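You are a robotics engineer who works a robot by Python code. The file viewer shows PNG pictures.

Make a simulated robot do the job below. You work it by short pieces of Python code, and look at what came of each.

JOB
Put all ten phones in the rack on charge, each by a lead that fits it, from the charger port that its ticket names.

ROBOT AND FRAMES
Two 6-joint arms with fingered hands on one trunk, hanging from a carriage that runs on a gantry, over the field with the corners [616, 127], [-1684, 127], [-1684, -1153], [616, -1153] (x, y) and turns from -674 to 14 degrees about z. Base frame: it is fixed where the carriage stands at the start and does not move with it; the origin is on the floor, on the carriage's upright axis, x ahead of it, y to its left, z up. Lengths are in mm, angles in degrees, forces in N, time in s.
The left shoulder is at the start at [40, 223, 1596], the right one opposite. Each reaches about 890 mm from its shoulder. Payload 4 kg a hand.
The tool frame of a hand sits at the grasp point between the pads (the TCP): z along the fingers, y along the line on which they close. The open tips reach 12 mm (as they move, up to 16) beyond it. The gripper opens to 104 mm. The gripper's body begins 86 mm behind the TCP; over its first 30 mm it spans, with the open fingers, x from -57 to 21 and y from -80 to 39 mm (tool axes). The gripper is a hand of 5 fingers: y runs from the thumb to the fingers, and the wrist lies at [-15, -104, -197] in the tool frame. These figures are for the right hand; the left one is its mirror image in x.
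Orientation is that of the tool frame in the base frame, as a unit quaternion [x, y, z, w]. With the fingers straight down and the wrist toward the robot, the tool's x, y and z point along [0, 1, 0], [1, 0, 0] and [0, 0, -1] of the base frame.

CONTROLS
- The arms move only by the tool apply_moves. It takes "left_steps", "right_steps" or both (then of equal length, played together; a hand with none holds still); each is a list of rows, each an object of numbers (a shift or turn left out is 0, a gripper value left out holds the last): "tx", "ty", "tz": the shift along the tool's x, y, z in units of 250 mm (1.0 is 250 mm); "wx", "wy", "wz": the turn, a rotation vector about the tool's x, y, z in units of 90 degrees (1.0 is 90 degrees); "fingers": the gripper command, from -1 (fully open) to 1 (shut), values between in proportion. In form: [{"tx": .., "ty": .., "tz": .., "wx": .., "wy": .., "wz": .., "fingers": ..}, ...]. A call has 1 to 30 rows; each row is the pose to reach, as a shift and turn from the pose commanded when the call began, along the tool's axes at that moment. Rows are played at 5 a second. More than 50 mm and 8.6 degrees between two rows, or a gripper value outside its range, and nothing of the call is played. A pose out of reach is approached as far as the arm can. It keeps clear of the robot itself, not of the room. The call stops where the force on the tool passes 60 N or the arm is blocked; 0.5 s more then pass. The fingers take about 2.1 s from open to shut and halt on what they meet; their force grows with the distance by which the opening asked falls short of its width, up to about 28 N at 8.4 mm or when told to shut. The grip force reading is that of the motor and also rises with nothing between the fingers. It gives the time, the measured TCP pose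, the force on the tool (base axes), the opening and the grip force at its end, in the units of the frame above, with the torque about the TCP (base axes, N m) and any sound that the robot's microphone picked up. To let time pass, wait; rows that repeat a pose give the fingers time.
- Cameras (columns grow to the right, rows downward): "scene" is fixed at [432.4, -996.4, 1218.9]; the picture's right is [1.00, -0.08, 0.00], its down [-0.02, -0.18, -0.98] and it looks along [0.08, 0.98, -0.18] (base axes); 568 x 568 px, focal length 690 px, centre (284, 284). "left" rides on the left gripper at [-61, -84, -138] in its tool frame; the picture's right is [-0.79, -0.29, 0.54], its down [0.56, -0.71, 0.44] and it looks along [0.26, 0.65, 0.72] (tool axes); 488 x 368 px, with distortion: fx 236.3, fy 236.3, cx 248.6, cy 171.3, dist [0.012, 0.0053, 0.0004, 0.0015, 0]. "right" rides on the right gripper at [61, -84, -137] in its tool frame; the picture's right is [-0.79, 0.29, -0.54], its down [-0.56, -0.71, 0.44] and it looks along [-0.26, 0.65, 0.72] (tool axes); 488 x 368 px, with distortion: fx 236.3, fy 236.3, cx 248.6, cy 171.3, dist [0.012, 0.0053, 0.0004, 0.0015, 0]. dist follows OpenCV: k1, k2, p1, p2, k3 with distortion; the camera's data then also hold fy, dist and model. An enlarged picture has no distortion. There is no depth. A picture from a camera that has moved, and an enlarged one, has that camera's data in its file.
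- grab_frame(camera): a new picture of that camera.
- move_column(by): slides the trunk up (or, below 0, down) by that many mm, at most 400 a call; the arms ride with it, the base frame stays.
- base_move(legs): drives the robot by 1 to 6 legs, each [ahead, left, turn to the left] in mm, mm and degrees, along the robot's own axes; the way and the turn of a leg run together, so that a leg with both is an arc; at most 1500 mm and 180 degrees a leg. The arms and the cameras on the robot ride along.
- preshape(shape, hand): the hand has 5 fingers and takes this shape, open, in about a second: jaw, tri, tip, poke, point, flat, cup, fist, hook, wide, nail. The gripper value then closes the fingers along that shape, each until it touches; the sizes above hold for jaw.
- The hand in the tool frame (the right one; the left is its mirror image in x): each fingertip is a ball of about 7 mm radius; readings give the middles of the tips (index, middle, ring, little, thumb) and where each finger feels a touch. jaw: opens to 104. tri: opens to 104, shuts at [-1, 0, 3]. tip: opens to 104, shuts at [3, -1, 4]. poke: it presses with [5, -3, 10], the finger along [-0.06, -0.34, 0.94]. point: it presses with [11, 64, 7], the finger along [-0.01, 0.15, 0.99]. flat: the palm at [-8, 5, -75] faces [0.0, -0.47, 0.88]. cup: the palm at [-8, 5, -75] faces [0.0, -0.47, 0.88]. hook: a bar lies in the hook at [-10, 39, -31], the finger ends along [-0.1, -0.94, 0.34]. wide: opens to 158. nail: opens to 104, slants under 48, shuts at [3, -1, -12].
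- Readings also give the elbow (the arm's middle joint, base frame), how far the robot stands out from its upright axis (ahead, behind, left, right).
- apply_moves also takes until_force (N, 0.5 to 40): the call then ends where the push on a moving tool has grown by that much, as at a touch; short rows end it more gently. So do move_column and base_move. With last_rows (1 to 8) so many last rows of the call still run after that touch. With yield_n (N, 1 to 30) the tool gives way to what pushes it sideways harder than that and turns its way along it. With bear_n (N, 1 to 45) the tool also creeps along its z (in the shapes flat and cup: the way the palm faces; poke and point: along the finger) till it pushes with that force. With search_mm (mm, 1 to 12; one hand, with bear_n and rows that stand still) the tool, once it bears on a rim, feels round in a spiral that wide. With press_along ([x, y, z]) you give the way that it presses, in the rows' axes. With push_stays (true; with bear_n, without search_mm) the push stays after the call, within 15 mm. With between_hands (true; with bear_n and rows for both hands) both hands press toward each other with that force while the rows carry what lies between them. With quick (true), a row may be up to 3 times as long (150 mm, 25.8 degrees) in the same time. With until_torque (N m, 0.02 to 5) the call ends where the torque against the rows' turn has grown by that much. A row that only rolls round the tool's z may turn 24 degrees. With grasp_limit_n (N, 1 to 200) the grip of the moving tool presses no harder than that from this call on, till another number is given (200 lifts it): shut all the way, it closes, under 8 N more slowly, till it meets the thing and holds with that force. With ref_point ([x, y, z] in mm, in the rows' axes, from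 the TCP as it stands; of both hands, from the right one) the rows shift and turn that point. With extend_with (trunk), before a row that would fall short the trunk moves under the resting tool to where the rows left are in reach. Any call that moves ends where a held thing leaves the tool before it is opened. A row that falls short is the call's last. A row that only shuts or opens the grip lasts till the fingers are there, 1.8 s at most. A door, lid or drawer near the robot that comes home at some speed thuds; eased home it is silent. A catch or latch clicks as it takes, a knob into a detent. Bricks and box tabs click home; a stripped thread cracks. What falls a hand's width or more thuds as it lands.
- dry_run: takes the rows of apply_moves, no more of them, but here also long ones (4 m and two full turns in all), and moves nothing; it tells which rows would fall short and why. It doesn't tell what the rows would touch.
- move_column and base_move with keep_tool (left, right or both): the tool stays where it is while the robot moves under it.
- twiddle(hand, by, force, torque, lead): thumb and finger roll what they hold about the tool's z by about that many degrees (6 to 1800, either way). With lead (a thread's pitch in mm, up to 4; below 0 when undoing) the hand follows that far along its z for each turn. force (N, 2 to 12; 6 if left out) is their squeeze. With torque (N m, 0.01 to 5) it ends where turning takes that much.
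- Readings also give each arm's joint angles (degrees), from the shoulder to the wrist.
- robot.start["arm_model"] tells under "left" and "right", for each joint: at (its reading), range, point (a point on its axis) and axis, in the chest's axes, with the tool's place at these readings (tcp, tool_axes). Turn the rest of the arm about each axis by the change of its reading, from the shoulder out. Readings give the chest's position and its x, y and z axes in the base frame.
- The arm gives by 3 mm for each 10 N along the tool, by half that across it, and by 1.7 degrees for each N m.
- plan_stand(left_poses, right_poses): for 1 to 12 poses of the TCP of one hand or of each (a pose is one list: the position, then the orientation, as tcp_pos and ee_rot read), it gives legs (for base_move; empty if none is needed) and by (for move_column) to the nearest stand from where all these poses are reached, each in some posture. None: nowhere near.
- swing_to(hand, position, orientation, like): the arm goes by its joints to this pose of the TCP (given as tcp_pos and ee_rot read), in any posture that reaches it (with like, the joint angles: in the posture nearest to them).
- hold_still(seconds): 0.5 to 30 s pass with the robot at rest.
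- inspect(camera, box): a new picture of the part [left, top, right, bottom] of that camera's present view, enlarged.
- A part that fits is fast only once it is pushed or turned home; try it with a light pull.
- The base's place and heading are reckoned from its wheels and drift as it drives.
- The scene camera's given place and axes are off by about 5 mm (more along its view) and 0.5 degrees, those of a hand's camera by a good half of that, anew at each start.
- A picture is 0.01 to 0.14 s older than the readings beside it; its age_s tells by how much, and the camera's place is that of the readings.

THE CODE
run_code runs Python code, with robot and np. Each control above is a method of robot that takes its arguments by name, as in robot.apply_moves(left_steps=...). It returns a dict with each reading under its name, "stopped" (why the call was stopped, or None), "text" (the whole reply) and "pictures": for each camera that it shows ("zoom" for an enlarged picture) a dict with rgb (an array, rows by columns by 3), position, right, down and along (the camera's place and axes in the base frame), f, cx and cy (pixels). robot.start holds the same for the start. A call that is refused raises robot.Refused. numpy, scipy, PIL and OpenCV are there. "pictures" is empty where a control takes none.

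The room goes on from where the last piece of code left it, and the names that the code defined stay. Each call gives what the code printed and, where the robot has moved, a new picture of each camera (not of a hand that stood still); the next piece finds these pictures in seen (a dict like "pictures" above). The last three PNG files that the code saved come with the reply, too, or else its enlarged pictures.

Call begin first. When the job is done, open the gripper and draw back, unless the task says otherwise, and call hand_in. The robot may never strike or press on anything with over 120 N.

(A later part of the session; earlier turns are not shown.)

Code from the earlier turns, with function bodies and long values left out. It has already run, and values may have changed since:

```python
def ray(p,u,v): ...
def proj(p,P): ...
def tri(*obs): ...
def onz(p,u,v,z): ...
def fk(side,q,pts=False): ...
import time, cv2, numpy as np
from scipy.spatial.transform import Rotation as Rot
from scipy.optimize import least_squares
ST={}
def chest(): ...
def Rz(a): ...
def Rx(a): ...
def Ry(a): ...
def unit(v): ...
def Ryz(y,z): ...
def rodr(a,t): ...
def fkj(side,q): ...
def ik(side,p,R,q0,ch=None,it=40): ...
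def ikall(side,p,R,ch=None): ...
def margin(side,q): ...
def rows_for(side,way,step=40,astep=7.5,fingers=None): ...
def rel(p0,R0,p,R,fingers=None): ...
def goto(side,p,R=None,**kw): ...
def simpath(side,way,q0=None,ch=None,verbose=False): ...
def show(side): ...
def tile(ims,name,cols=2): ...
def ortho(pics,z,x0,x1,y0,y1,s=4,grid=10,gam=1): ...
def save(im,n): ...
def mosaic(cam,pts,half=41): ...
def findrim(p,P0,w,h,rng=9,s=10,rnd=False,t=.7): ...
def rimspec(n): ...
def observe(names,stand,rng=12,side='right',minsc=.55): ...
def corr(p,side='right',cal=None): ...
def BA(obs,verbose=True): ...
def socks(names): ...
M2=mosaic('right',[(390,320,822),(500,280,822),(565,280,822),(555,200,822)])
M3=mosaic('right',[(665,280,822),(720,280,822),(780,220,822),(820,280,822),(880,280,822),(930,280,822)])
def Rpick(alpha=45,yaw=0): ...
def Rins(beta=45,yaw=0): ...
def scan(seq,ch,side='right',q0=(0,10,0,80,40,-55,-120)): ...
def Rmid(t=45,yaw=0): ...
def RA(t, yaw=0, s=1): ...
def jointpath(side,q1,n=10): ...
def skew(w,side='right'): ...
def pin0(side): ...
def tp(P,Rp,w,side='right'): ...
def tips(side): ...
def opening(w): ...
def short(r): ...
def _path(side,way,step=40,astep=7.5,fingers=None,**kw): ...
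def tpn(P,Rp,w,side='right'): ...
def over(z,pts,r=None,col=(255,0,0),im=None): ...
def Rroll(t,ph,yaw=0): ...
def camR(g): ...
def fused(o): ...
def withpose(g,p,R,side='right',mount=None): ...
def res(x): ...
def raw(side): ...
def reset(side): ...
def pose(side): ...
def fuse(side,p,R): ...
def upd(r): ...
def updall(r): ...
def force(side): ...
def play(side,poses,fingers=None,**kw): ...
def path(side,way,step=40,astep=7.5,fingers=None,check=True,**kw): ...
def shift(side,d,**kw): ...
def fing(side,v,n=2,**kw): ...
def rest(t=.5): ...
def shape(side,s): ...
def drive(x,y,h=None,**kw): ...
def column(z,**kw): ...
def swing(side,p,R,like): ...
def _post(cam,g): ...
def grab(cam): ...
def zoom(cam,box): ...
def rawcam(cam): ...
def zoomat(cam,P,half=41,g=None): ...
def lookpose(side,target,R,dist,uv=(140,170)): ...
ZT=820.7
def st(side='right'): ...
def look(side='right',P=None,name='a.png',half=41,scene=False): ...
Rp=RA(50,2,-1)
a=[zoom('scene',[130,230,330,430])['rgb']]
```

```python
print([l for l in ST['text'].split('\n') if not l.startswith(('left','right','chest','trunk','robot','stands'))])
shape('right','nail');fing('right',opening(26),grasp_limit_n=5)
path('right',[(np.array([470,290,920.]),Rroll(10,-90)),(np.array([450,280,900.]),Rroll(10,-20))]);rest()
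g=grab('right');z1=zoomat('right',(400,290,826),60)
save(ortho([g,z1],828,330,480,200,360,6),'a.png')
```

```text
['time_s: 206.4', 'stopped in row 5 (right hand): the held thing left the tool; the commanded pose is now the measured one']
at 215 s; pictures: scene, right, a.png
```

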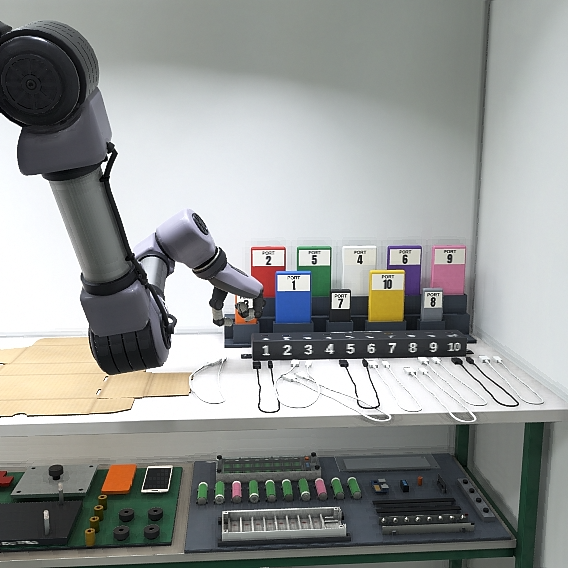

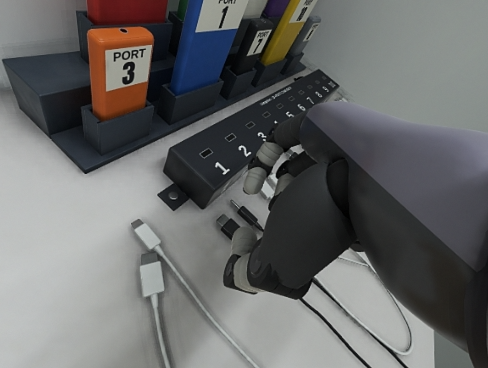

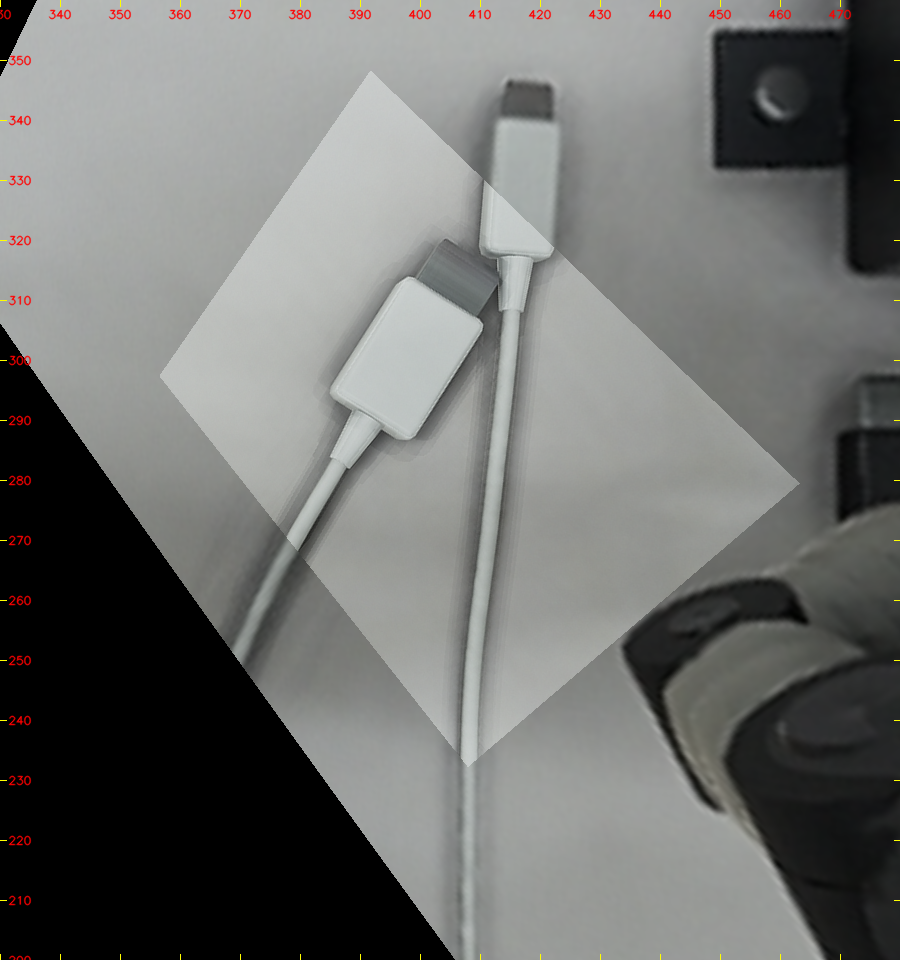

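```python
shape('right','point');fing('right',-1);print(ST['right_fingertips'],ST['right_grip_width'])
IDX=np.array(ST['right_fingertips'][0])
def fp(P,R): return np.array(P,float)-R@IDX,R
Rn=Rroll(5,-40)
w=[fp((398,302,880),Rn),fp((398,302,842),Rn)];print(simpath('right',w));path('right',w)
r=path('right',[fp((398,302,830),Rn)],step=1,until_force=1.0);rest();st()
a=[look(P=(398,300,826))['rgb']]
shift('right',[-22,8,0],step=3);st();a.append(look(P=(376,308,826))['rgb'])
tile(a,'a.png')
```

```text
[[11.0, 62.9, 1.0], [-10.0, -6.7, -57.8], [-26.0, -10.0, -62.9], [-42.5, -10.7, -66.8], [17.5, 29.9, -26.3]] 0.2
{'q': array([  8.,  -1.,   0.,  95., -30., -73.,  52.]), 'margin': 22, 'err': np.float64(0.0), 'jump': 7, 'maxx': 362, 'maxy': 203, 'minz': 955}
right tips [398.78 302.66 834.56] [368.57 283.61 859.37] F [0.5, 0.3, 0.4] w 0.2 gf 0.0 tool [10.9, 63.9, 0.0] [17.5, 29.9, -26.3] touch [[398.0, 302.6, 828.3], None, None, None, None]
right tips [376.39 310.05 834.81] [347.16 291.63 859.33] F [0.1, 0.5, 0.4] w 95.7 gf 0.1 tool [11.0, 62.7, -0.3] [17.5, 29.9, -26.3] touch [[375.8, 310.4, 828.5], None, None, None, None]
at 224 s; pictures: scene, right, a.png
```

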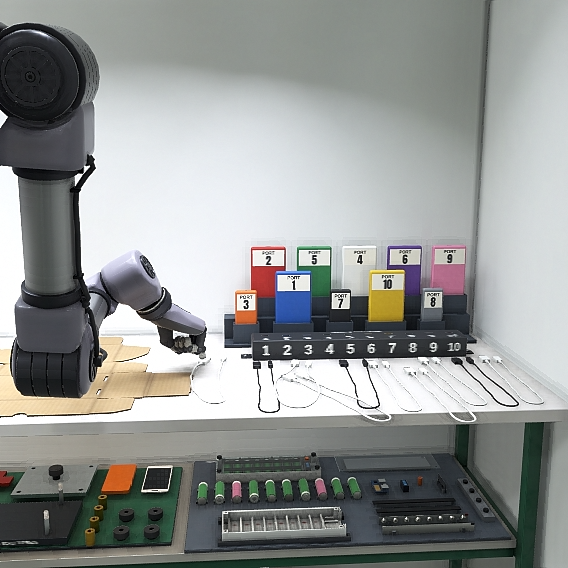

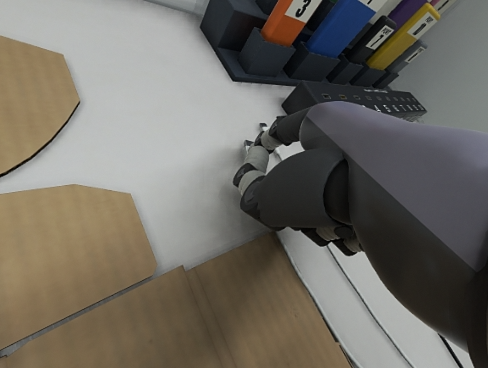

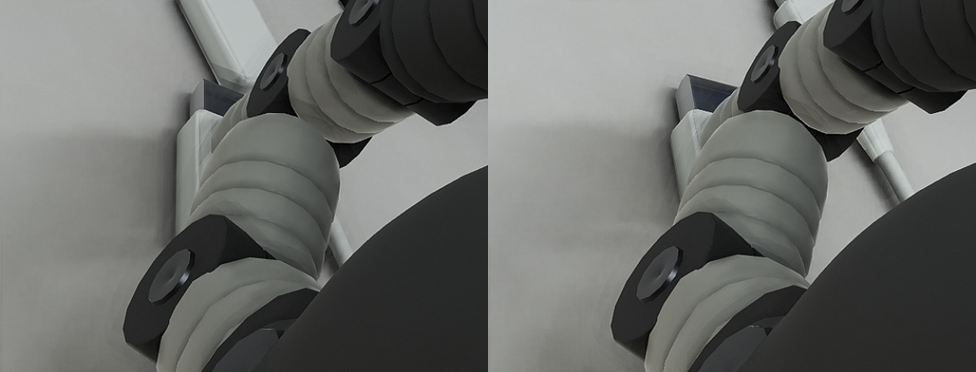

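```python
lib3=r'''
from scipy.ndimage import map_coordinates
DIM={'A':dict(w=16,l=24,t=8,bw=12,bt=4.5,bl=9,ch=.6,cl=1.3),'C':dict(w=11.5,l=23,t=7,bw=8.3,bt=2.6,bl=6.5,ch=.5,cl=1.1),'P':dict(w=9,l=24,t=9,bw=3.5,bt=3.5,bl=13,ch=.8,cl=1.6)}
def parts(k,D=None):
    D=D or DIM[k];r=1.2;sg=[(a,b) for a in(-1,1) for b in(-1,1)]
    body=np.array([(a*(D['w']/2-r),c*(D['l']/2-r),b*(D['t']/2-r)) for a,b in sg for c in(-1,1)])
    y0=D['l']/2;y1=y0+D['bl'];an=np.arange(12)*np.pi/6
    ring=lambda rad,y:[(rad*np.cos(a),y,rad*np.sin(a)) for a in an]
    if k=='P': bl=np.array(ring(D['bw']/2,y0)+ring(D['bw']/2,y1-D['cl'])+ring(D['bw']/2-D['ch'],y1))
    else: bl=np.array([(a*(D['bw']/2-c),y,b*(D['bt']/2-c)) for a,b in sg for y,c in((y0,0),(y1-D['cl'],0),(y1,D['ch']))])
    cone=np.array(ring(2.7,-y0)+ring(1.9,-y0-9))
    return [(body,r),(bl,0),(cone,0)]
def pin_proj(z,P):
    Q=P-z['position'];d=Q@z['along'];return np.c_[Q@z['right']/d*z['f']+z['cx'],Q@z['down']/d*z['f']+z['cy']],d
def outline(z,k,p,R,occ=(),ds=.8,D=None):
    """silhouette samples: pixel, normal, 3d point (plug frame), offset in px"""
    prt=parts(k,D);H=[];cam=R.T@(z['position']-p);D=D or DIM[k]
    for V,r in prt:
        uv,d=pin_proj(z,V@R.T+p);idx=cv2.convexHull(uv.astype(np.float32),returnPoints=False)[:,0];H.append((V[idx],uv[idx],r*z['f']/d.mean()))
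    front=cam[1]>D['l']/2;back=cam[1]<-D['l']/2
    hide={0:([1] if front else [])+([2] if back else []),1:[] if front else [0],2:[] if back else [0]}
    U=[];N=[];X=[];O=[];sc=z['f']/np.linalg.norm(cam)
    for i,(V,uv,rp) in enumerate(H):
        c=uv.mean(0)
        for a in range(len(V)):
            b=(a+1)%len(V);e=uv[b]-uv[a];L=np.linalg.norm(e);n=int(L/sc/ds+.5)
            if n<1:continue
            nn=np.array([e[1],-e[0]])/L
            if nn@(uv[a]-c)<0:nn=-nn
            for t in (np.arange(n)+.5)/n:
                u=uv[a]+e*t+nn*rp
                if any(cv2.pointPolygonTest(H[j][1].astype(np.float32),(float(u[0]),float(u[1])),True)>-H[j][2]-1.5 for j in hide[i]):continue
                x=V[a]+(V[b]-V[a])*t
                if i==2 and x[1]<-D['l']/2-8.5:continue
                U.append(u);N.append(nn);X.append(x);O.append(rp)
    U,N,X,O=map(np.array,(U,N,X,O));h,w=z['rgb'].shape[:2]
    m=(U[:,0]>3)&(U[:,1]>3)&(U[:,0]<w-3)&(U[:,1]<h-3)
    for P,r in occ:
        uv,d=pin_proj(z,np.array([P]));dd=pin_proj(z,X@R.T+p)[1]
        m&=~((np.linalg.norm(U-uv,axis=1)<r*z['f']/d[0])&(dd>d[0]-3))
    if 'mask' in z: m&=z['mask'][np.clip(U[:,1].astype(int),0,h-1),np.clip(U[:,0].astype(int),0,w-1)]==0
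    return U[m],N[m],X[m],O[m]
def grads(z):
    if 'G' not in z:
        L=cv2.GaussianBlur(np.sqrt(z['rgb'].astype(np.float32).mean(2)+5)*20,(0,0),.9)
        z['G']=(cv2.Sobel(L,cv2.CV_32F,1,0)/8,cv2.Sobel(L,cv2.CV_32F,0,1)/8)
    return z['G']
def resp(z,U,N):
    gx,gy=grads(z);c=[U[...,1]-.5,U[...,0]-.5];a=map_coordinates(gx,c,order=1);b=map_coordinates(gy,c,order=1)
    g=np.abs(a*N[...,0]+b*N[...,1]);t=np.abs(-a*N[...,1]+b*N[...,0]);g=np.maximum(g-1.5*t,0);return g/(g+2.5)
def fitplug(zs,k,p,R,sig,occ=(),n=1500,iters=5,D=None,pw=.02,seed=0):
    """sig: prior sigmas (x,y,z mm; rx,ry,rz deg) in the plug's frame"""
    if isinstance(zs,dict):zs=[zs]
    rng=np.random.default_rng(seed);sig=np.array(sig,float);p0=np.array(p,float);R0=R
    def mk(x): return p0+R0@x[:3],R0@Rot.from_rotvec(np.radians(x[3:])).as_matrix()
    def score(Xs,ols):
        Rs=R0@Rot.from_rotvec(np.radians(Xs[:,3:])).as_matrix();ps=p0+Xs[:,:3]@R0.T;s=0;cnt=0
        for z,(U,N,X,O) in zip(zs,ols):
            if len(U)==0:continue
            W=np.einsum('nij,mj->nmi',Rs,X)+ps[:,None];uv=pin_proj(z,W.reshape(-1,3))[0].reshape(len(Xs),-1,2)+N*O[:,None]
            s=s+resp(z,uv,N[None]).sum(1);cnt+=len(U)
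        return s/cnt-pw*.5*((Xs/np.maximum(sig,1e-6))**2).sum(1)
    ols=[outline(z,k,p0,R0,occ,D=D) for z in zs]
    Xs=rng.normal(size=(n*6,6))*sig;sc=score(Xs,ols);top=Xs[np.argsort(-sc)[:30]];ts=np.sort(sc)[::-1][:30]
    for f in(.3,.2,.12):
        C=(top[:,None]+rng.normal(size=(len(top),60,6))*sig*f);C[:,0]=top;s=score(C.reshape(-1,6),ols).reshape(len(top),-1);top=C[np.arange(len(top)),s.argmax(1)];ts=s.max(1)
    best=None
    for x in top[np.argsort(-ts)[:5]]:
        cov=np.diag((sig*.12)**2+1e-12)
        for it in range(9):
            if it%3==0: ols=[outline(z,k,*mk(x),occ,D=D) for z in zs]
            C=rng.multivariate_normal(x,cov,250);C[0]=x;s=score(C,ols);o=np.argsort(-s)[:25];cov=.4*cov+.6*((C[o]-x).T@(C[o]-x))/25;x=C[o[:8]].mean(0)
        s=score(x[None],[outline(z,k,*mk(x),occ,D=D) for z in zs])[0]
        if best is None or s>best[0]:best=(s,x)
    return (*mk(best[1]),best[0],best[1])
def draw(z,k,p,R,occ=(),im=None,D=None,col=(255,0,0)):
    im=z['rgb'].copy() if im is None else im
    for u in outline(z,k,p,R,occ,D=D)[0]: cv2.circle(im,(int((u[0]-.5)*16),int((u[1]-.5)*16)),12,col,-1,cv2.LINE_AA,4)
    return im
def yaw_of(R): return np.degrees(np.arctan2(-R[0,1],R[1,1]))
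def ontable(k,x,y,yaw,side='right',sx=3,sa=8,z=None,half=41):
    P=np.array([x,y,ZT+DIM[k]['t']/2]);z=z or zoomat(side,P,half)
    p,R,s,d=fitplug(z,k,P,Rz(yaw),[sx,sx,0,0,0,sa])
    return p,yaw_of(R),s,draw(z,k,p,R)
'''
open('lib3.py','w').write(lib3);exec(lib3);ZT=820.4
shift('right',[0,0,40]);shape('right','nail');fing('right',opening(26))
path('right',[(np.array([435,295,890.]),Rroll(10,-20))]);rest()
t=time.time()
pA,ya,s,im=ontable('A',376,308,-22);print(pA,ya,s,time.time()-t)
pC,yc,s,im2=ontable('C',416,329,-3);print(pC,yc,s)
tile([im,im2],'a.png')
```

```text
[379.45 308.34 824.4 ] -18.290910957975306 0.6726023493521253 2.6705291271209717
[417.44 329.58 823.9 ] -4.372484612060025 0.7570809482065652
at 229 s; pictures: scene, right, a.png
```

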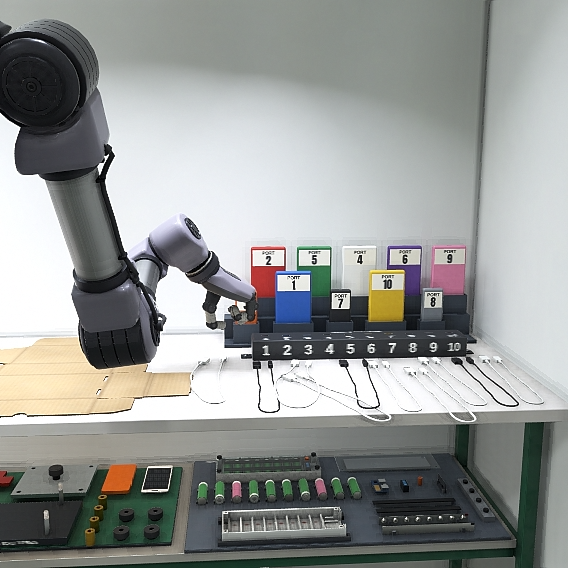

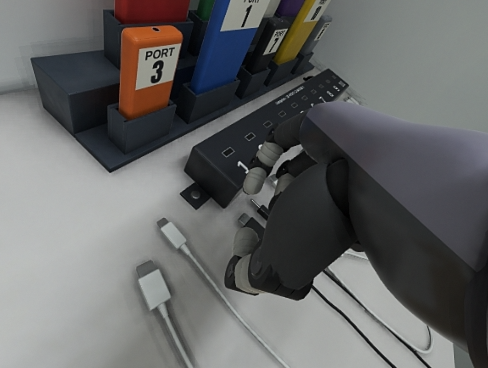

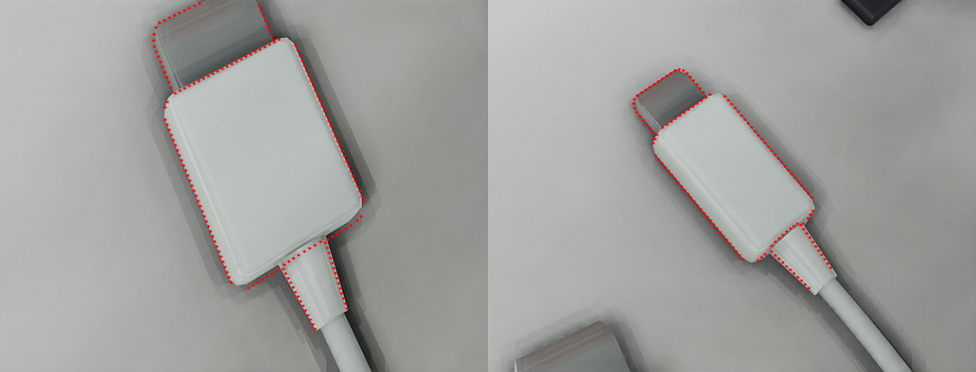

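```python
DIM['A']['l']=23;DIM['P']['l']=23
pA,ya,s,im=ontable('A',379,308,-18);print(pA,ya,s)
Rp=RA(0,ya)
path('right',[tpn((pA[0],pA[1],860),Rp,16),tpn((pA[0],pA[1],836),Rp,16)]);st()
r=path('right',[tpn((pA[0],pA[1],824),Rp,16)],step=1.5,until_force=2);rest();st();a=[look(P=pA)['rgb']]
r=play('right',[pose('right')]*5,1.,grasp_limit_n=5,bear_n=3);print(r['stopped']);st();a.append(look(P=pA)['rgb'])
shift('right',[0,0,24],step=8);st();a.append(look(P=pA+[0,0,24])['rgb']);a.append(zoomat('scene',pA+[0,0,24],48)['rgb'])
tile(a,'a.png')
```

```text
[379.47 308.67 824.4 ] -18.722633109388283 0.6954907180095147
right tips [398.36 302.42 836.09] [360.18 316.68 835.85] F [-0.3, 1.1, 0.4] w 26.2 gf 0.2 tool [7.7, 19.3, -12.1] [0.0, -20.7, -13.4] touch None
right tips [398.73 301.83 828.15] [361.07 316.95 827.83] F [-0.8, 0.0, 2.4] w 26.6 gf 0.1 tool [7.7, 19.3, -12.1] [1.0, -20.7, -13.3] touch [None, None, None, None, [365.8, 317.9, 819.6]]
None
right tips [390.45 305.28 826.17] [365.13 313.19 827.11] F [0.3, -1.9, 4.8] w 11.9 gf 4.9 tool [6.9, 10.0, -11.8] [0.5, -15.7, -13.6] touch [[387.0, 305.6, 823.4], None, None, None, [370.2, 311.7, 824.3]]
right tips [389.96 305.16 850.  ] [364.64 313.07 850.96] F [-0.4, -0.1, 0.6] w 11.1 gf 5.1 tool [6.9, 10.0, -11.8] [0.5, -15.7, -13.6] touch [[385.9, 305.5, 849.0], None, None, None, [370.4, 311.7, 850.0]]
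at 238 s; pictures: scene, right, a.png
```

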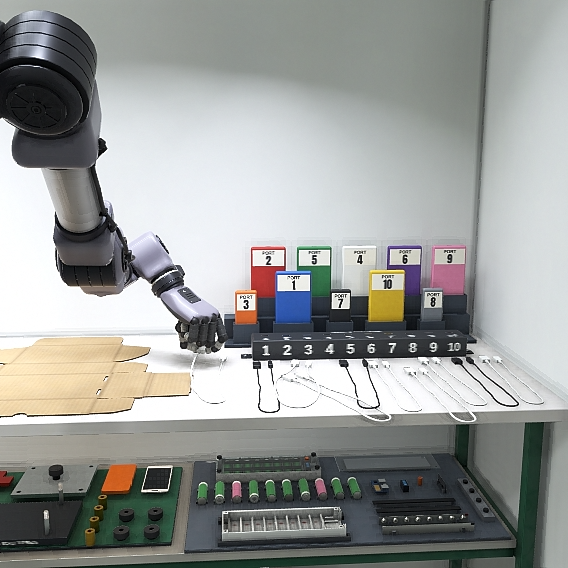

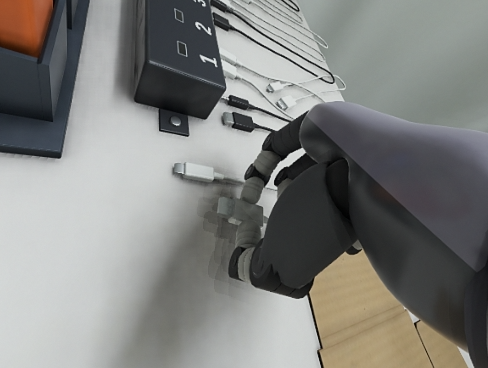

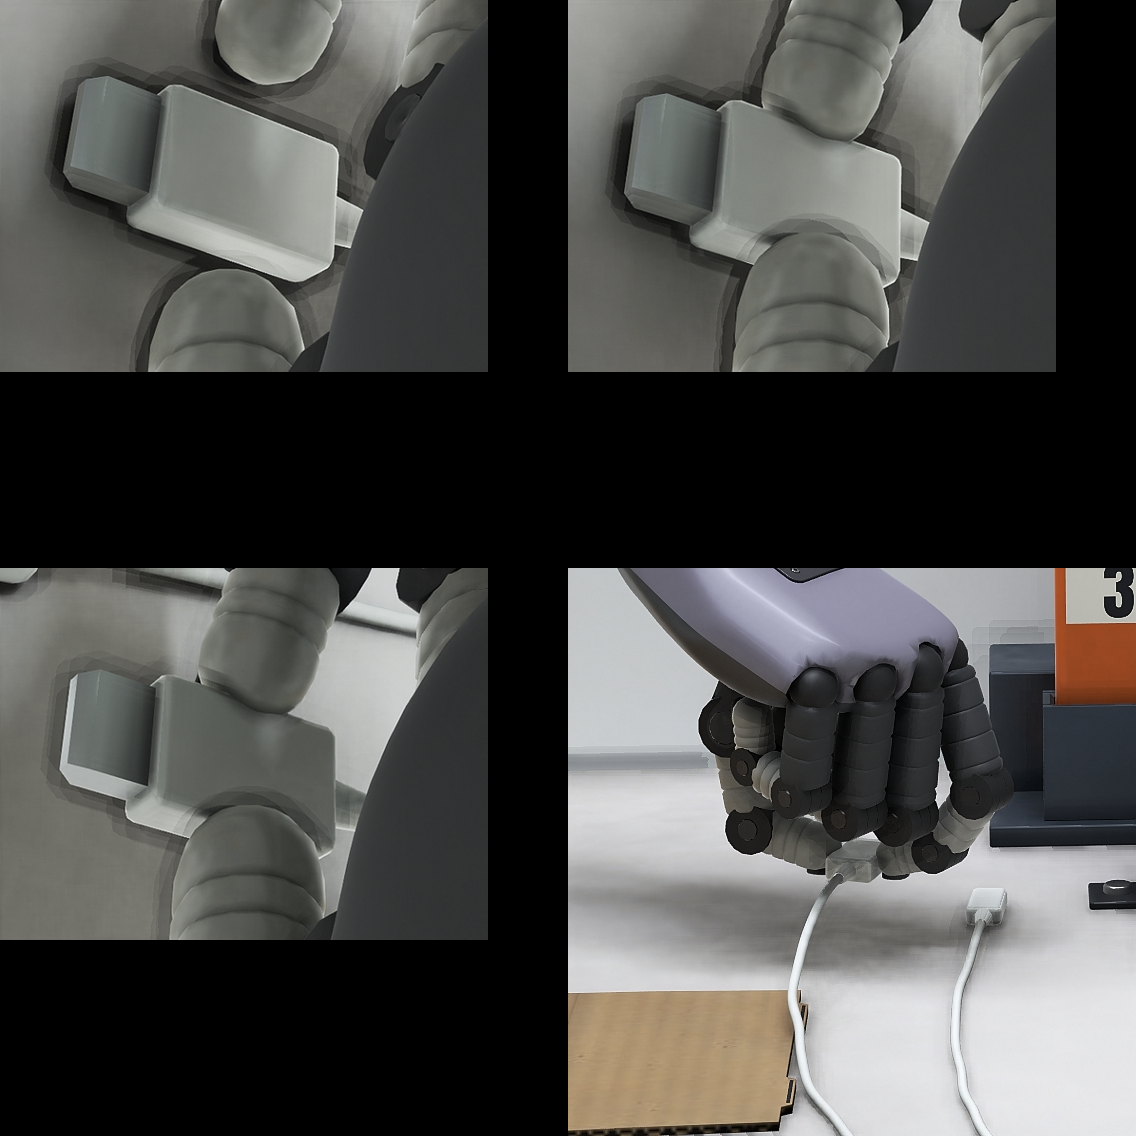

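```python
def fingocc(side):
    p,R=pose(side);i,t=tips(side);y=R[:,1];zz=R[:,2]
    if ST[side+'_shape']=='nail': di=unit(y*.97-zz*.25);dt=unit(-y*.95-zz*.3)
    else: di=unit(y*.57-zz*.82);dt=unit(-y*.38-zz*.92)
    return [(i+di*s,8) for s in(-1,5,10,16,22)]+[(t+dt*s,9.3) for s in(-1,5,10,16,22)]
HANDPOLY=np.array([(300,120),(290,165),(275,180),(262,215),(250,250),(250,290),(310,300),(488,368),(488,110)],float)
def handmask(z,side):
    g=rawcam(side);g=withpose(g,*z['tool'],side);pts=[]
    for u,v in HANDPOLY:
        if side=='left':u=488-u+4
        o,d=ray(g,u,v);pts.append(proj(z,o+d*100))
    m=np.zeros(z['rgb'].shape[:2],np.uint8);cv2.fillPoly(m,[np.array(pts).astype(np.int32)],1);z['mask']=m
HOLD={}
def inhand(k,side='right',sig=(1,1.5,1,5,4,4),half=41,verbose=True,extra=()):
    p,R=pose(side);h,Rh=HOLD[side];z=zoomat(side,p+R@(h+Rh@[0,4,0]),half);p,R=z['tool'];handmask(z,side);occ=fingocc(side)
    P,Q,s,d=fitplug([z]+list(extra),k,p+R@h,R@Rh,sig,occ,n=2000)
    HOLD[side]=(R.T@(P-p),R.T@Q);z['fit']=(P,Q)
    i,t=tips(side)
    if verbose:print('fit %.2f'%s,'moved',d,'tips in plug',Q.T@(i-P),Q.T@(t-P),'axis in tool',(R.T@Q)[:,1])
    return z,draw(z,k,P,Q,occ)
p,R=pose('right');i,t=tips('right');HOLD['right']=(R.T@((i+t)/2+[0,0,-2.5]-p),R.T@Rz(ya))
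z,im=inhand('A');a=[im]
for f in(10,18,28):
    fing('right',1,n=3,grasp_limit_n=f);rest(2);st();z,im=inhand('A');a.append(im)
tile(a,'a.png')
```

```text
fit 0.64 moved [ 0.11  0.42 -1.23 -1.36  6.29  1.83] tips in plug [12.7  -0.61  4.65] [-13.77  -0.39   2.72] axis in tool [ 0.97 -0.25  0.02]
right tips [389.8  305.46 849.87] [364.79 312.71 850.66] F [0.6, 0.4, 0.1] w 10.1 gf 9.8 tool [6.9, 10.0, -11.8] [0.1, -15.1, -13.4] touch [[384.9, 304.6, 846.9], None, None, None, [369.4, 312.0, 847.7]]
fit 0.68 moved [ 0.18  0.16 -0.33  0.36 -0.01 -0.67] tips in plug [12.53 -0.59  4.99] [-13.43  -1.22   2.92] axis in tool [ 0.97 -0.24  0.02]
right tips [389.72 305.38 848.74] [365.18 313.28 850.75] F [0.2, -0.4, 0.1] w 9.6 gf 18.3 tool [7.0, 9.9, -11.0] [1.0, -15.1, -13.8] touch [[385.2, 304.7, 846.0], None, None, None, [369.1, 313.1, 846.0]]
fit 0.68 moved [ 0.08  0.18 -0.21  0.55  0.13 -2.17] tips in plug [12.5  -0.12  4.43] [-13.34  -1.01   3.55] axis in tool [ 0.98 -0.2   0.01]
right tips [389.72 305.38 848.74] [365.18 313.28 850.75] F [-0.1, 0.9, 0.2] w 8.5 gf 27.7 tool [7.0, 9.9, -11.0] [1.0, -15.1, -13.8] touch [[385.1, 304.6, 844.9], None, None, None, [370.3, 312.9, 844.9]]
fit 0.68 moved [ 0.28  0.29 -0.36  0.95 -0.21 -0.56] tips in plug [12.24 -0.22  4.75] [-13.58  -1.37   3.97] axis in tool [ 0.98 -0.19 -0.  ]
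at 246 s; pictures: scene, a.png
```

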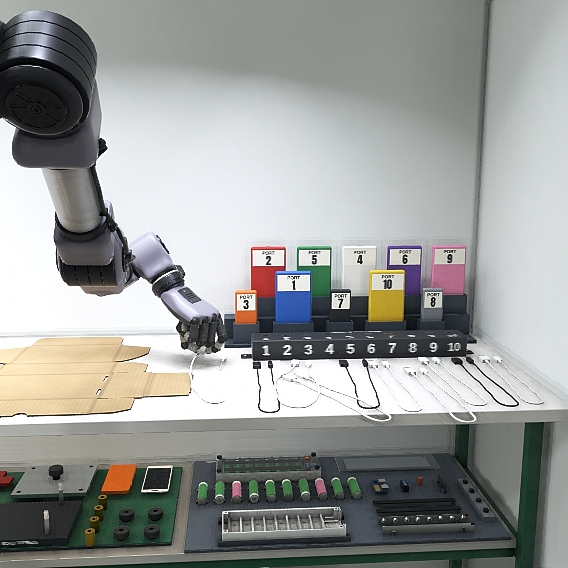

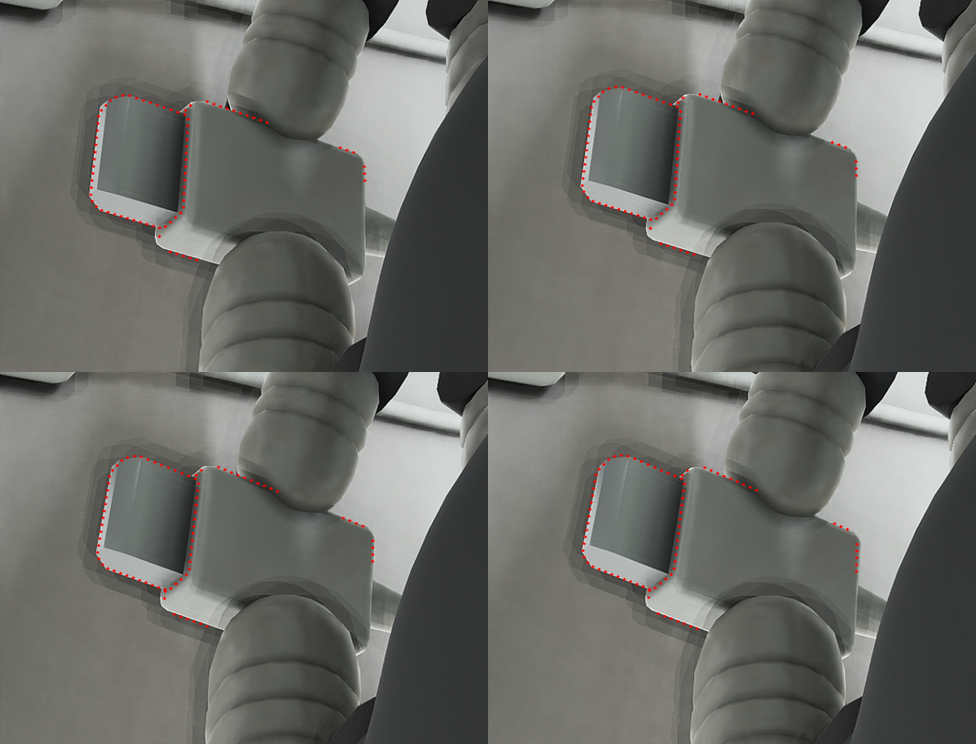

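```python
def stt(side='right'):
    t=ST.get(side+'_touch');print('F',ST[side+'_contact_force'],'w',ST[side+'_grip_width'],'gf',ST[side+'_grip_force'],'touch',t and ''.join('imrlt'[i] if x is not None else '-' for i,x in enumerate(t)),'tipz',[round(float(x[2]),1) for x in tips(side)])
def plugpose(side='right'):
    p,R=pose(side);h,Rh=HOLD[side];return p+R@h,R@Rh
def toolfor(P,Q,side='right',at=(0,0,0)):
    h,Rh=HOLD[side];R=Q@Rh.T;return np.array(P,float)-Q@np.array(at,float)-R@h,R
fing('right',1,n=2,grasp_limit_n=8)
p,R=pose('right');path('right',[(p+[-4,8,-12],Rz(14)@R)]);r=shift('right',[0,0,-16],step=2,until_force=1.5);stt()
fing('right',opening(26),n=2);shift('right',[0,0,30])
def nailpick(k,P,ya,al=20,back=3.,side='right',ow=9,s=1):
    D=DIM[k];Rp=RA(al,ya,s);c=np.array(P)-Rz(ya)@[0,back,0]
    fing(side,opening(D['w']+ow))
    path(side,[tpn((c[0],c[1],ZT+34),Rp,D['w'],side),tpn((c[0],c[1],ZT+15),Rp,D['w'],side)])
    r=path(side,[tpn((c[0],c[1],ZT+3),Rp,D['w'],side)],step=1.5,until_force=2);stt(side)
    if min(t[2] for t in tips(side))>ZT+11.5: raise RuntimeError('stopped high')
    p,R=pose(side);r=play(side,[(p,R)]*5,1.,grasp_limit_n=5,bear_n=3.5,press_along=[float(v) for v in R.T@[0,0,-1]]);stt(side)
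    i,t=tips(side);p,R=pose(side);m=(i+t)/2;Q=Rz(ya);d=Q.T@(np.array(P)-m);d[0]=0;d[2]=ZT+D['t']/2-m[2]-.8
    HOLD[side]=(R.T@(m+Q@d-p),R.T@Q)
    shift(side,[0,0,16],step=8);fing(side,1,n=3,grasp_limit_n=20);stt(side)
path('right',[tpn((378,305,865),RA(20,0),16)]);rest()
pA,ya,s,im=ontable('A',375,316,-5);print(pA,ya,s);a=[im]
nailpick('A',pA,ya)
z,im=inhand('A');a.append(im);a.append(zoomat('scene',plugpose()[0],48)['rgb']);tile(a,'a.png',3)
```

```text
F [-0.1, -0.1, 0.7] w 10.2 gf 8.3 touch i---t tipz [829.0, 827.7]
[372.64 319.44 824.4 ] -5.118977541806591 0.5689946987067592
F [-0.5, -0.2, 0.6] w 25.2 gf 0.1 touch ----t tipz [829.4, 829.0]
F [0.0, 1.0, 2.8] w 11.8 gf 5.2 touch i---t tipz [828.1, 829.0]
F [-0.4, -0.4, -0.4] w 10.9 gf 9.0 touch i---t tipz [842.7, 842.3]
fit 0.75 moved [ 0.3  -0.67 -0.16  0.25  6.12  1.82] tips in plug [12.34 -2.21  6.05] [-14.82  -2.15   2.68] axis in tool [ 0.91 -0.24  0.33]
at 262 s; pictures: scene, right, a.png
```

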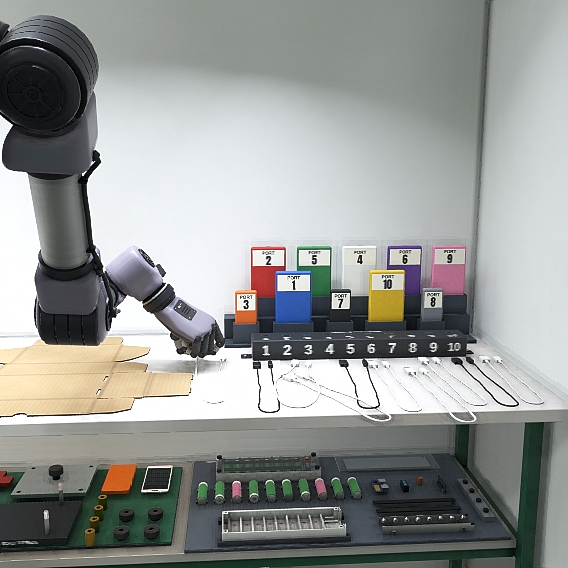

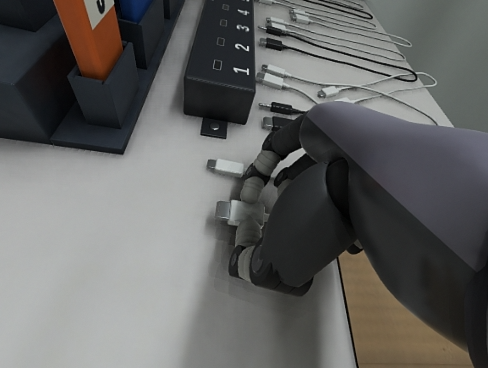

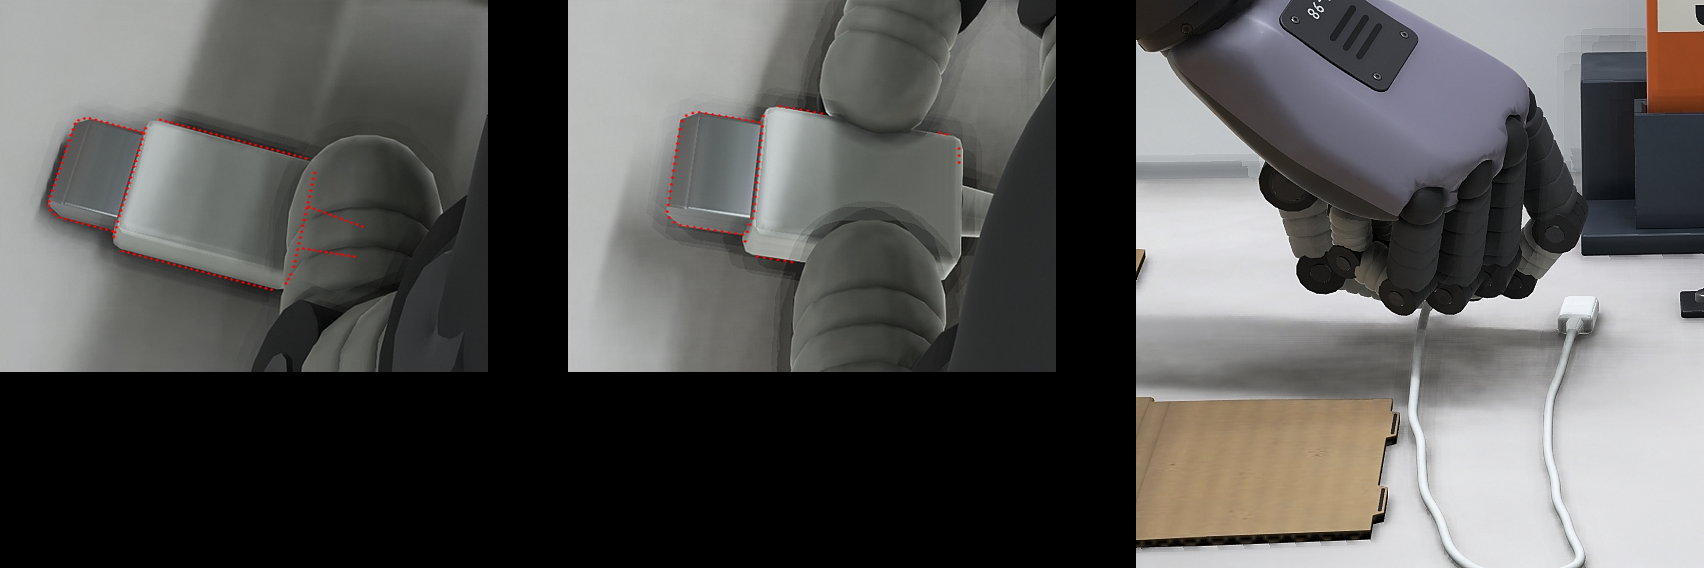

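```python
def edgepts(z,U,N,rad=4):
    ts=np.arange(-rad,rad+.01,.25);P=U[:,None]+N[:,None]*ts[None,:,None];gx,gy=grads(z);c=[P[...,1]-.5,P[...,0]-.5]
    a=map_coordinates(gx,c,order=1);b=map_coordinates(gy,c,order=1);g=np.abs(a*N[:,None,0]+b*N[:,None,1])-1.0*np.abs(-a*N[:,None,1]+b*N[:,None,0])
    j=(g*np.exp(-(ts/rad)**2*.7)).argmax(1);s=g[np.arange(len(U)),j];return U+N*ts[j][:,None],s
def rescale(X,D0,D):
    X=X.copy();h=D0['l']/2;bl=X[:,1]>h-1e-6;co=X[:,1]<-h+1e-6;bo=~(bl|co)
    X[bo]*=[(D[k]/2-1.2)/(D0[k]/2-1.2) for k in'wlt'];X[co,1]-=D['l']/2-h
    X[bl,1]=D['l']/2+(X[bl,1]-h)*D['bl']/D0['bl'];X[bl,0]*=D['bw']/D0['bw'];X[bl,2]*=D['bt']/D0['bt'];return X
def fitdims(k,items):
    keys=['w','l','t','bw','bt','bl'];D=dict(DIM[k]);poses=[]
    for z,x,y,ya in items:
        p,a,s,im=ontable(k,x,y,ya,z=z);poses.append([p[0],p[1],a]);print(k,p,round(a,1),round(s,2))
    poses=np.array(poses)
    for it in range(4):
        dat=[]
        for (z,*_),q in zip(items,poses):
            U,N,X,O=outline(z,k,np.array([q[0],q[1],ZT+D['t']/2]),Rz(q[2]),D=D,ds=.5);T,s=edgepts(z,U,N,3.5);m=s>1.2;dat.append((z,T[m],N[m],X[m],O[m]))
        def res(x):
            D2=dict(D,**dict(zip(keys,x[:6])));r=[]
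            for (z,T,N,X,O),q in zip(dat,x[6:].reshape(-1,3)):
                uv=pin_proj(z,rescale(X,D,D2)@Rz(q[2]).T+[q[0],q[1],ZT+D2['t']/2])[0];r.append(((uv-T)*N).sum(1)+O)
            return np.r_[np.concatenate(r),(x[:6]-[DIM[k][j] for j in keys])*1.]
        s=least_squares(res,np.r_[[D[j] for j in keys],poses.ravel()],loss='cauchy',f_scale=.6);D.update(zip(keys,s.x[:6]));poses=s.x[6:].reshape(-1,3)
    print({j:round(float(D[j]),2) for j in keys},np.median(np.abs(s.fun)))
    return D,[draw(z,k,np.array([q[0],q[1],ZT+D['t']/2]),Rz(q[2]),D=D) for (z,*_),q in zip(items,poses)]
DA,i1=fitdims('A',[(M2[1],383,331,0),(M2[2],484,275,0),(M2[3],558,281,-10),(M2[4],539,191,33),(M3[1],652,276,0),(M3[3],765,217,2),(M3[4],808,282,2),(M3[6],930,284,-2)])
DC,i2=fitdims('C',[(M2[1],409,331,0),(M2[3],583,276,-8),(M2[4],562,206,31),(M3[2],731,265,2),(M3[3],791,219,2),(M3[4],834,283,2)])
DP,i3=fitdims('P',[(M2[2],509,275,0),(M3[2],691,273,-3),(M3[5],898,276,0)])
tile([i1[0],i1[2],i2[0],i2[1],i3[0],i3[2]],'a.png',3)
```

```text
A [382.31 329.41 824.4 ] 1.0 0.78
A [483.39 275.93 824.4 ] 0.1 0.75
A [557.91 282.41 824.4 ] -11.8 0.84
A [539.75 193.8  824.4 ] 32.1 0.74
A [650.6  275.62 824.4 ] 0.3 0.73
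A [764.97 217.81 824.4 ] 4.4 0.82
A [808.21 282.98 824.4 ] 3.9 0.82
A [931.57 284.97 824.4 ] -3.1 0.77
{'w': 15.93, 'l': 23.34, 't': 8.21, 'bw': 11.71, 'bt': 4.81, 'bl': 8.9} 0.2630389062000482
C [408.11 329.99 823.9 ] 0.9 0.78
C [583.22 277.11 823.9 ] -11.7 0.81
C [562.1 207.  823.9] 31.7 0.79
C [730.4 266.1 823.9] 1.0 0.79
C [790.76 219.85 823.9 ] 4.4 0.79
C [834.03 285.   823.9 ] 3.8 0.8
{'w': 11.8, 'l': 23.44, 't': 6.37, 'bw': 7.87, 'bt': 3.24, 'bl': 6.63} 0.261499116677268
P [509.34 276.65 824.9 ] 0.2 0.72
P [691.52 273.15 824.9 ] -3.7 0.73
P [899.09 276.81 824.9 ] -0.4 0.68
{'w': 8.15, 'l': 23.09, 't': 10.18, 'bw': 3.45, 'bt': 3.5, 'bl': 14.05} 0.27174406641897964
at 262 s; pictures: a.png
```

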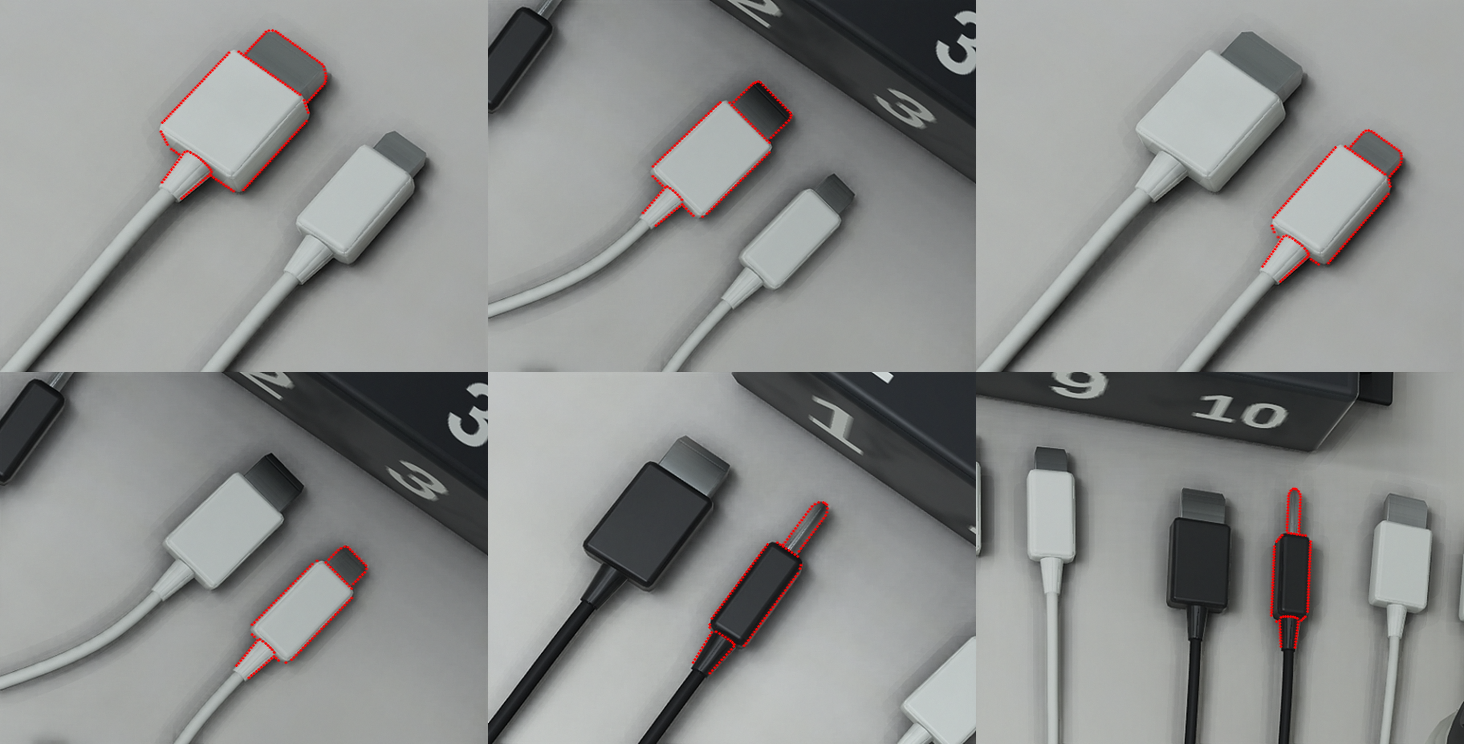

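```python
DIM['A'].update(w=16,l=23.4,t=8.1,bw=12,bt=4.5,bl=9);DIM['C'].update(w=11.9,l=23.4,t=6.5,bw=8.2,bt=2.7,bl=6.6);DIM['P'].update(w=8.5,l=23.3,t=8.7,bw=3.5,bt=3.5,bl=14)
z,im=inhand('A');a=[]
path('right',[tpn((400,300,900),RA(25),16)],step=20)
for t,ph in((25,-45),(25,-90),(45,-135),(70,-180)):
    path('right',[tpn((420,300,915),RA(t)@Rz(ph),16)],astep=6);stt()
    a.append(zoom('scene',[130,230,330,430])['rgb'])
z,im=inhand('A');a.append(im);tile(a,'a.png',3);print(plugpose())
```

```text
fit 0.79 moved [-0.05 -0.21  0.03  0.09  1.4  -0.09] tips in plug [12.24 -1.98  6.33] [-14.83  -1.96   2.29] axis in tool [ 0.91 -0.24  0.33]
F [-0.4, 0.2, -0.5] w 10.8 gf 9.3 touch i---t tipz [919.3, 910.3]
F [0.4, -0.5, -1.6] w 10.4 gf 9.0 touch i---t tipz [920.2, 908.9]
F [-0.3, 0.1, 0.6] w 9.8 gf 9.1 touch i---t tipz [919.4, 907.4]
F [-0.1, 0.2, -0.6] w 9.9 gf 9.3 touch i---t tipz [914.1, 915.3]
fit 0.77 moved [-0.04  0.94 -0.37  1.61  2.75 -3.3 ] tips in plug [11.26 -1.09  7.18] [-13.31  -3.12   2.32] axis in tool [ 0.93 -0.18  0.32]
(array([420.94, 304.32, 912.46]), array([[-0.98, -0.03, -0.18],
       [ 0.18, -0.03, -0.98],
       [ 0.03, -1.  ,  0.03]]))
at 272 s; pictures: scene, right, a.png
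```

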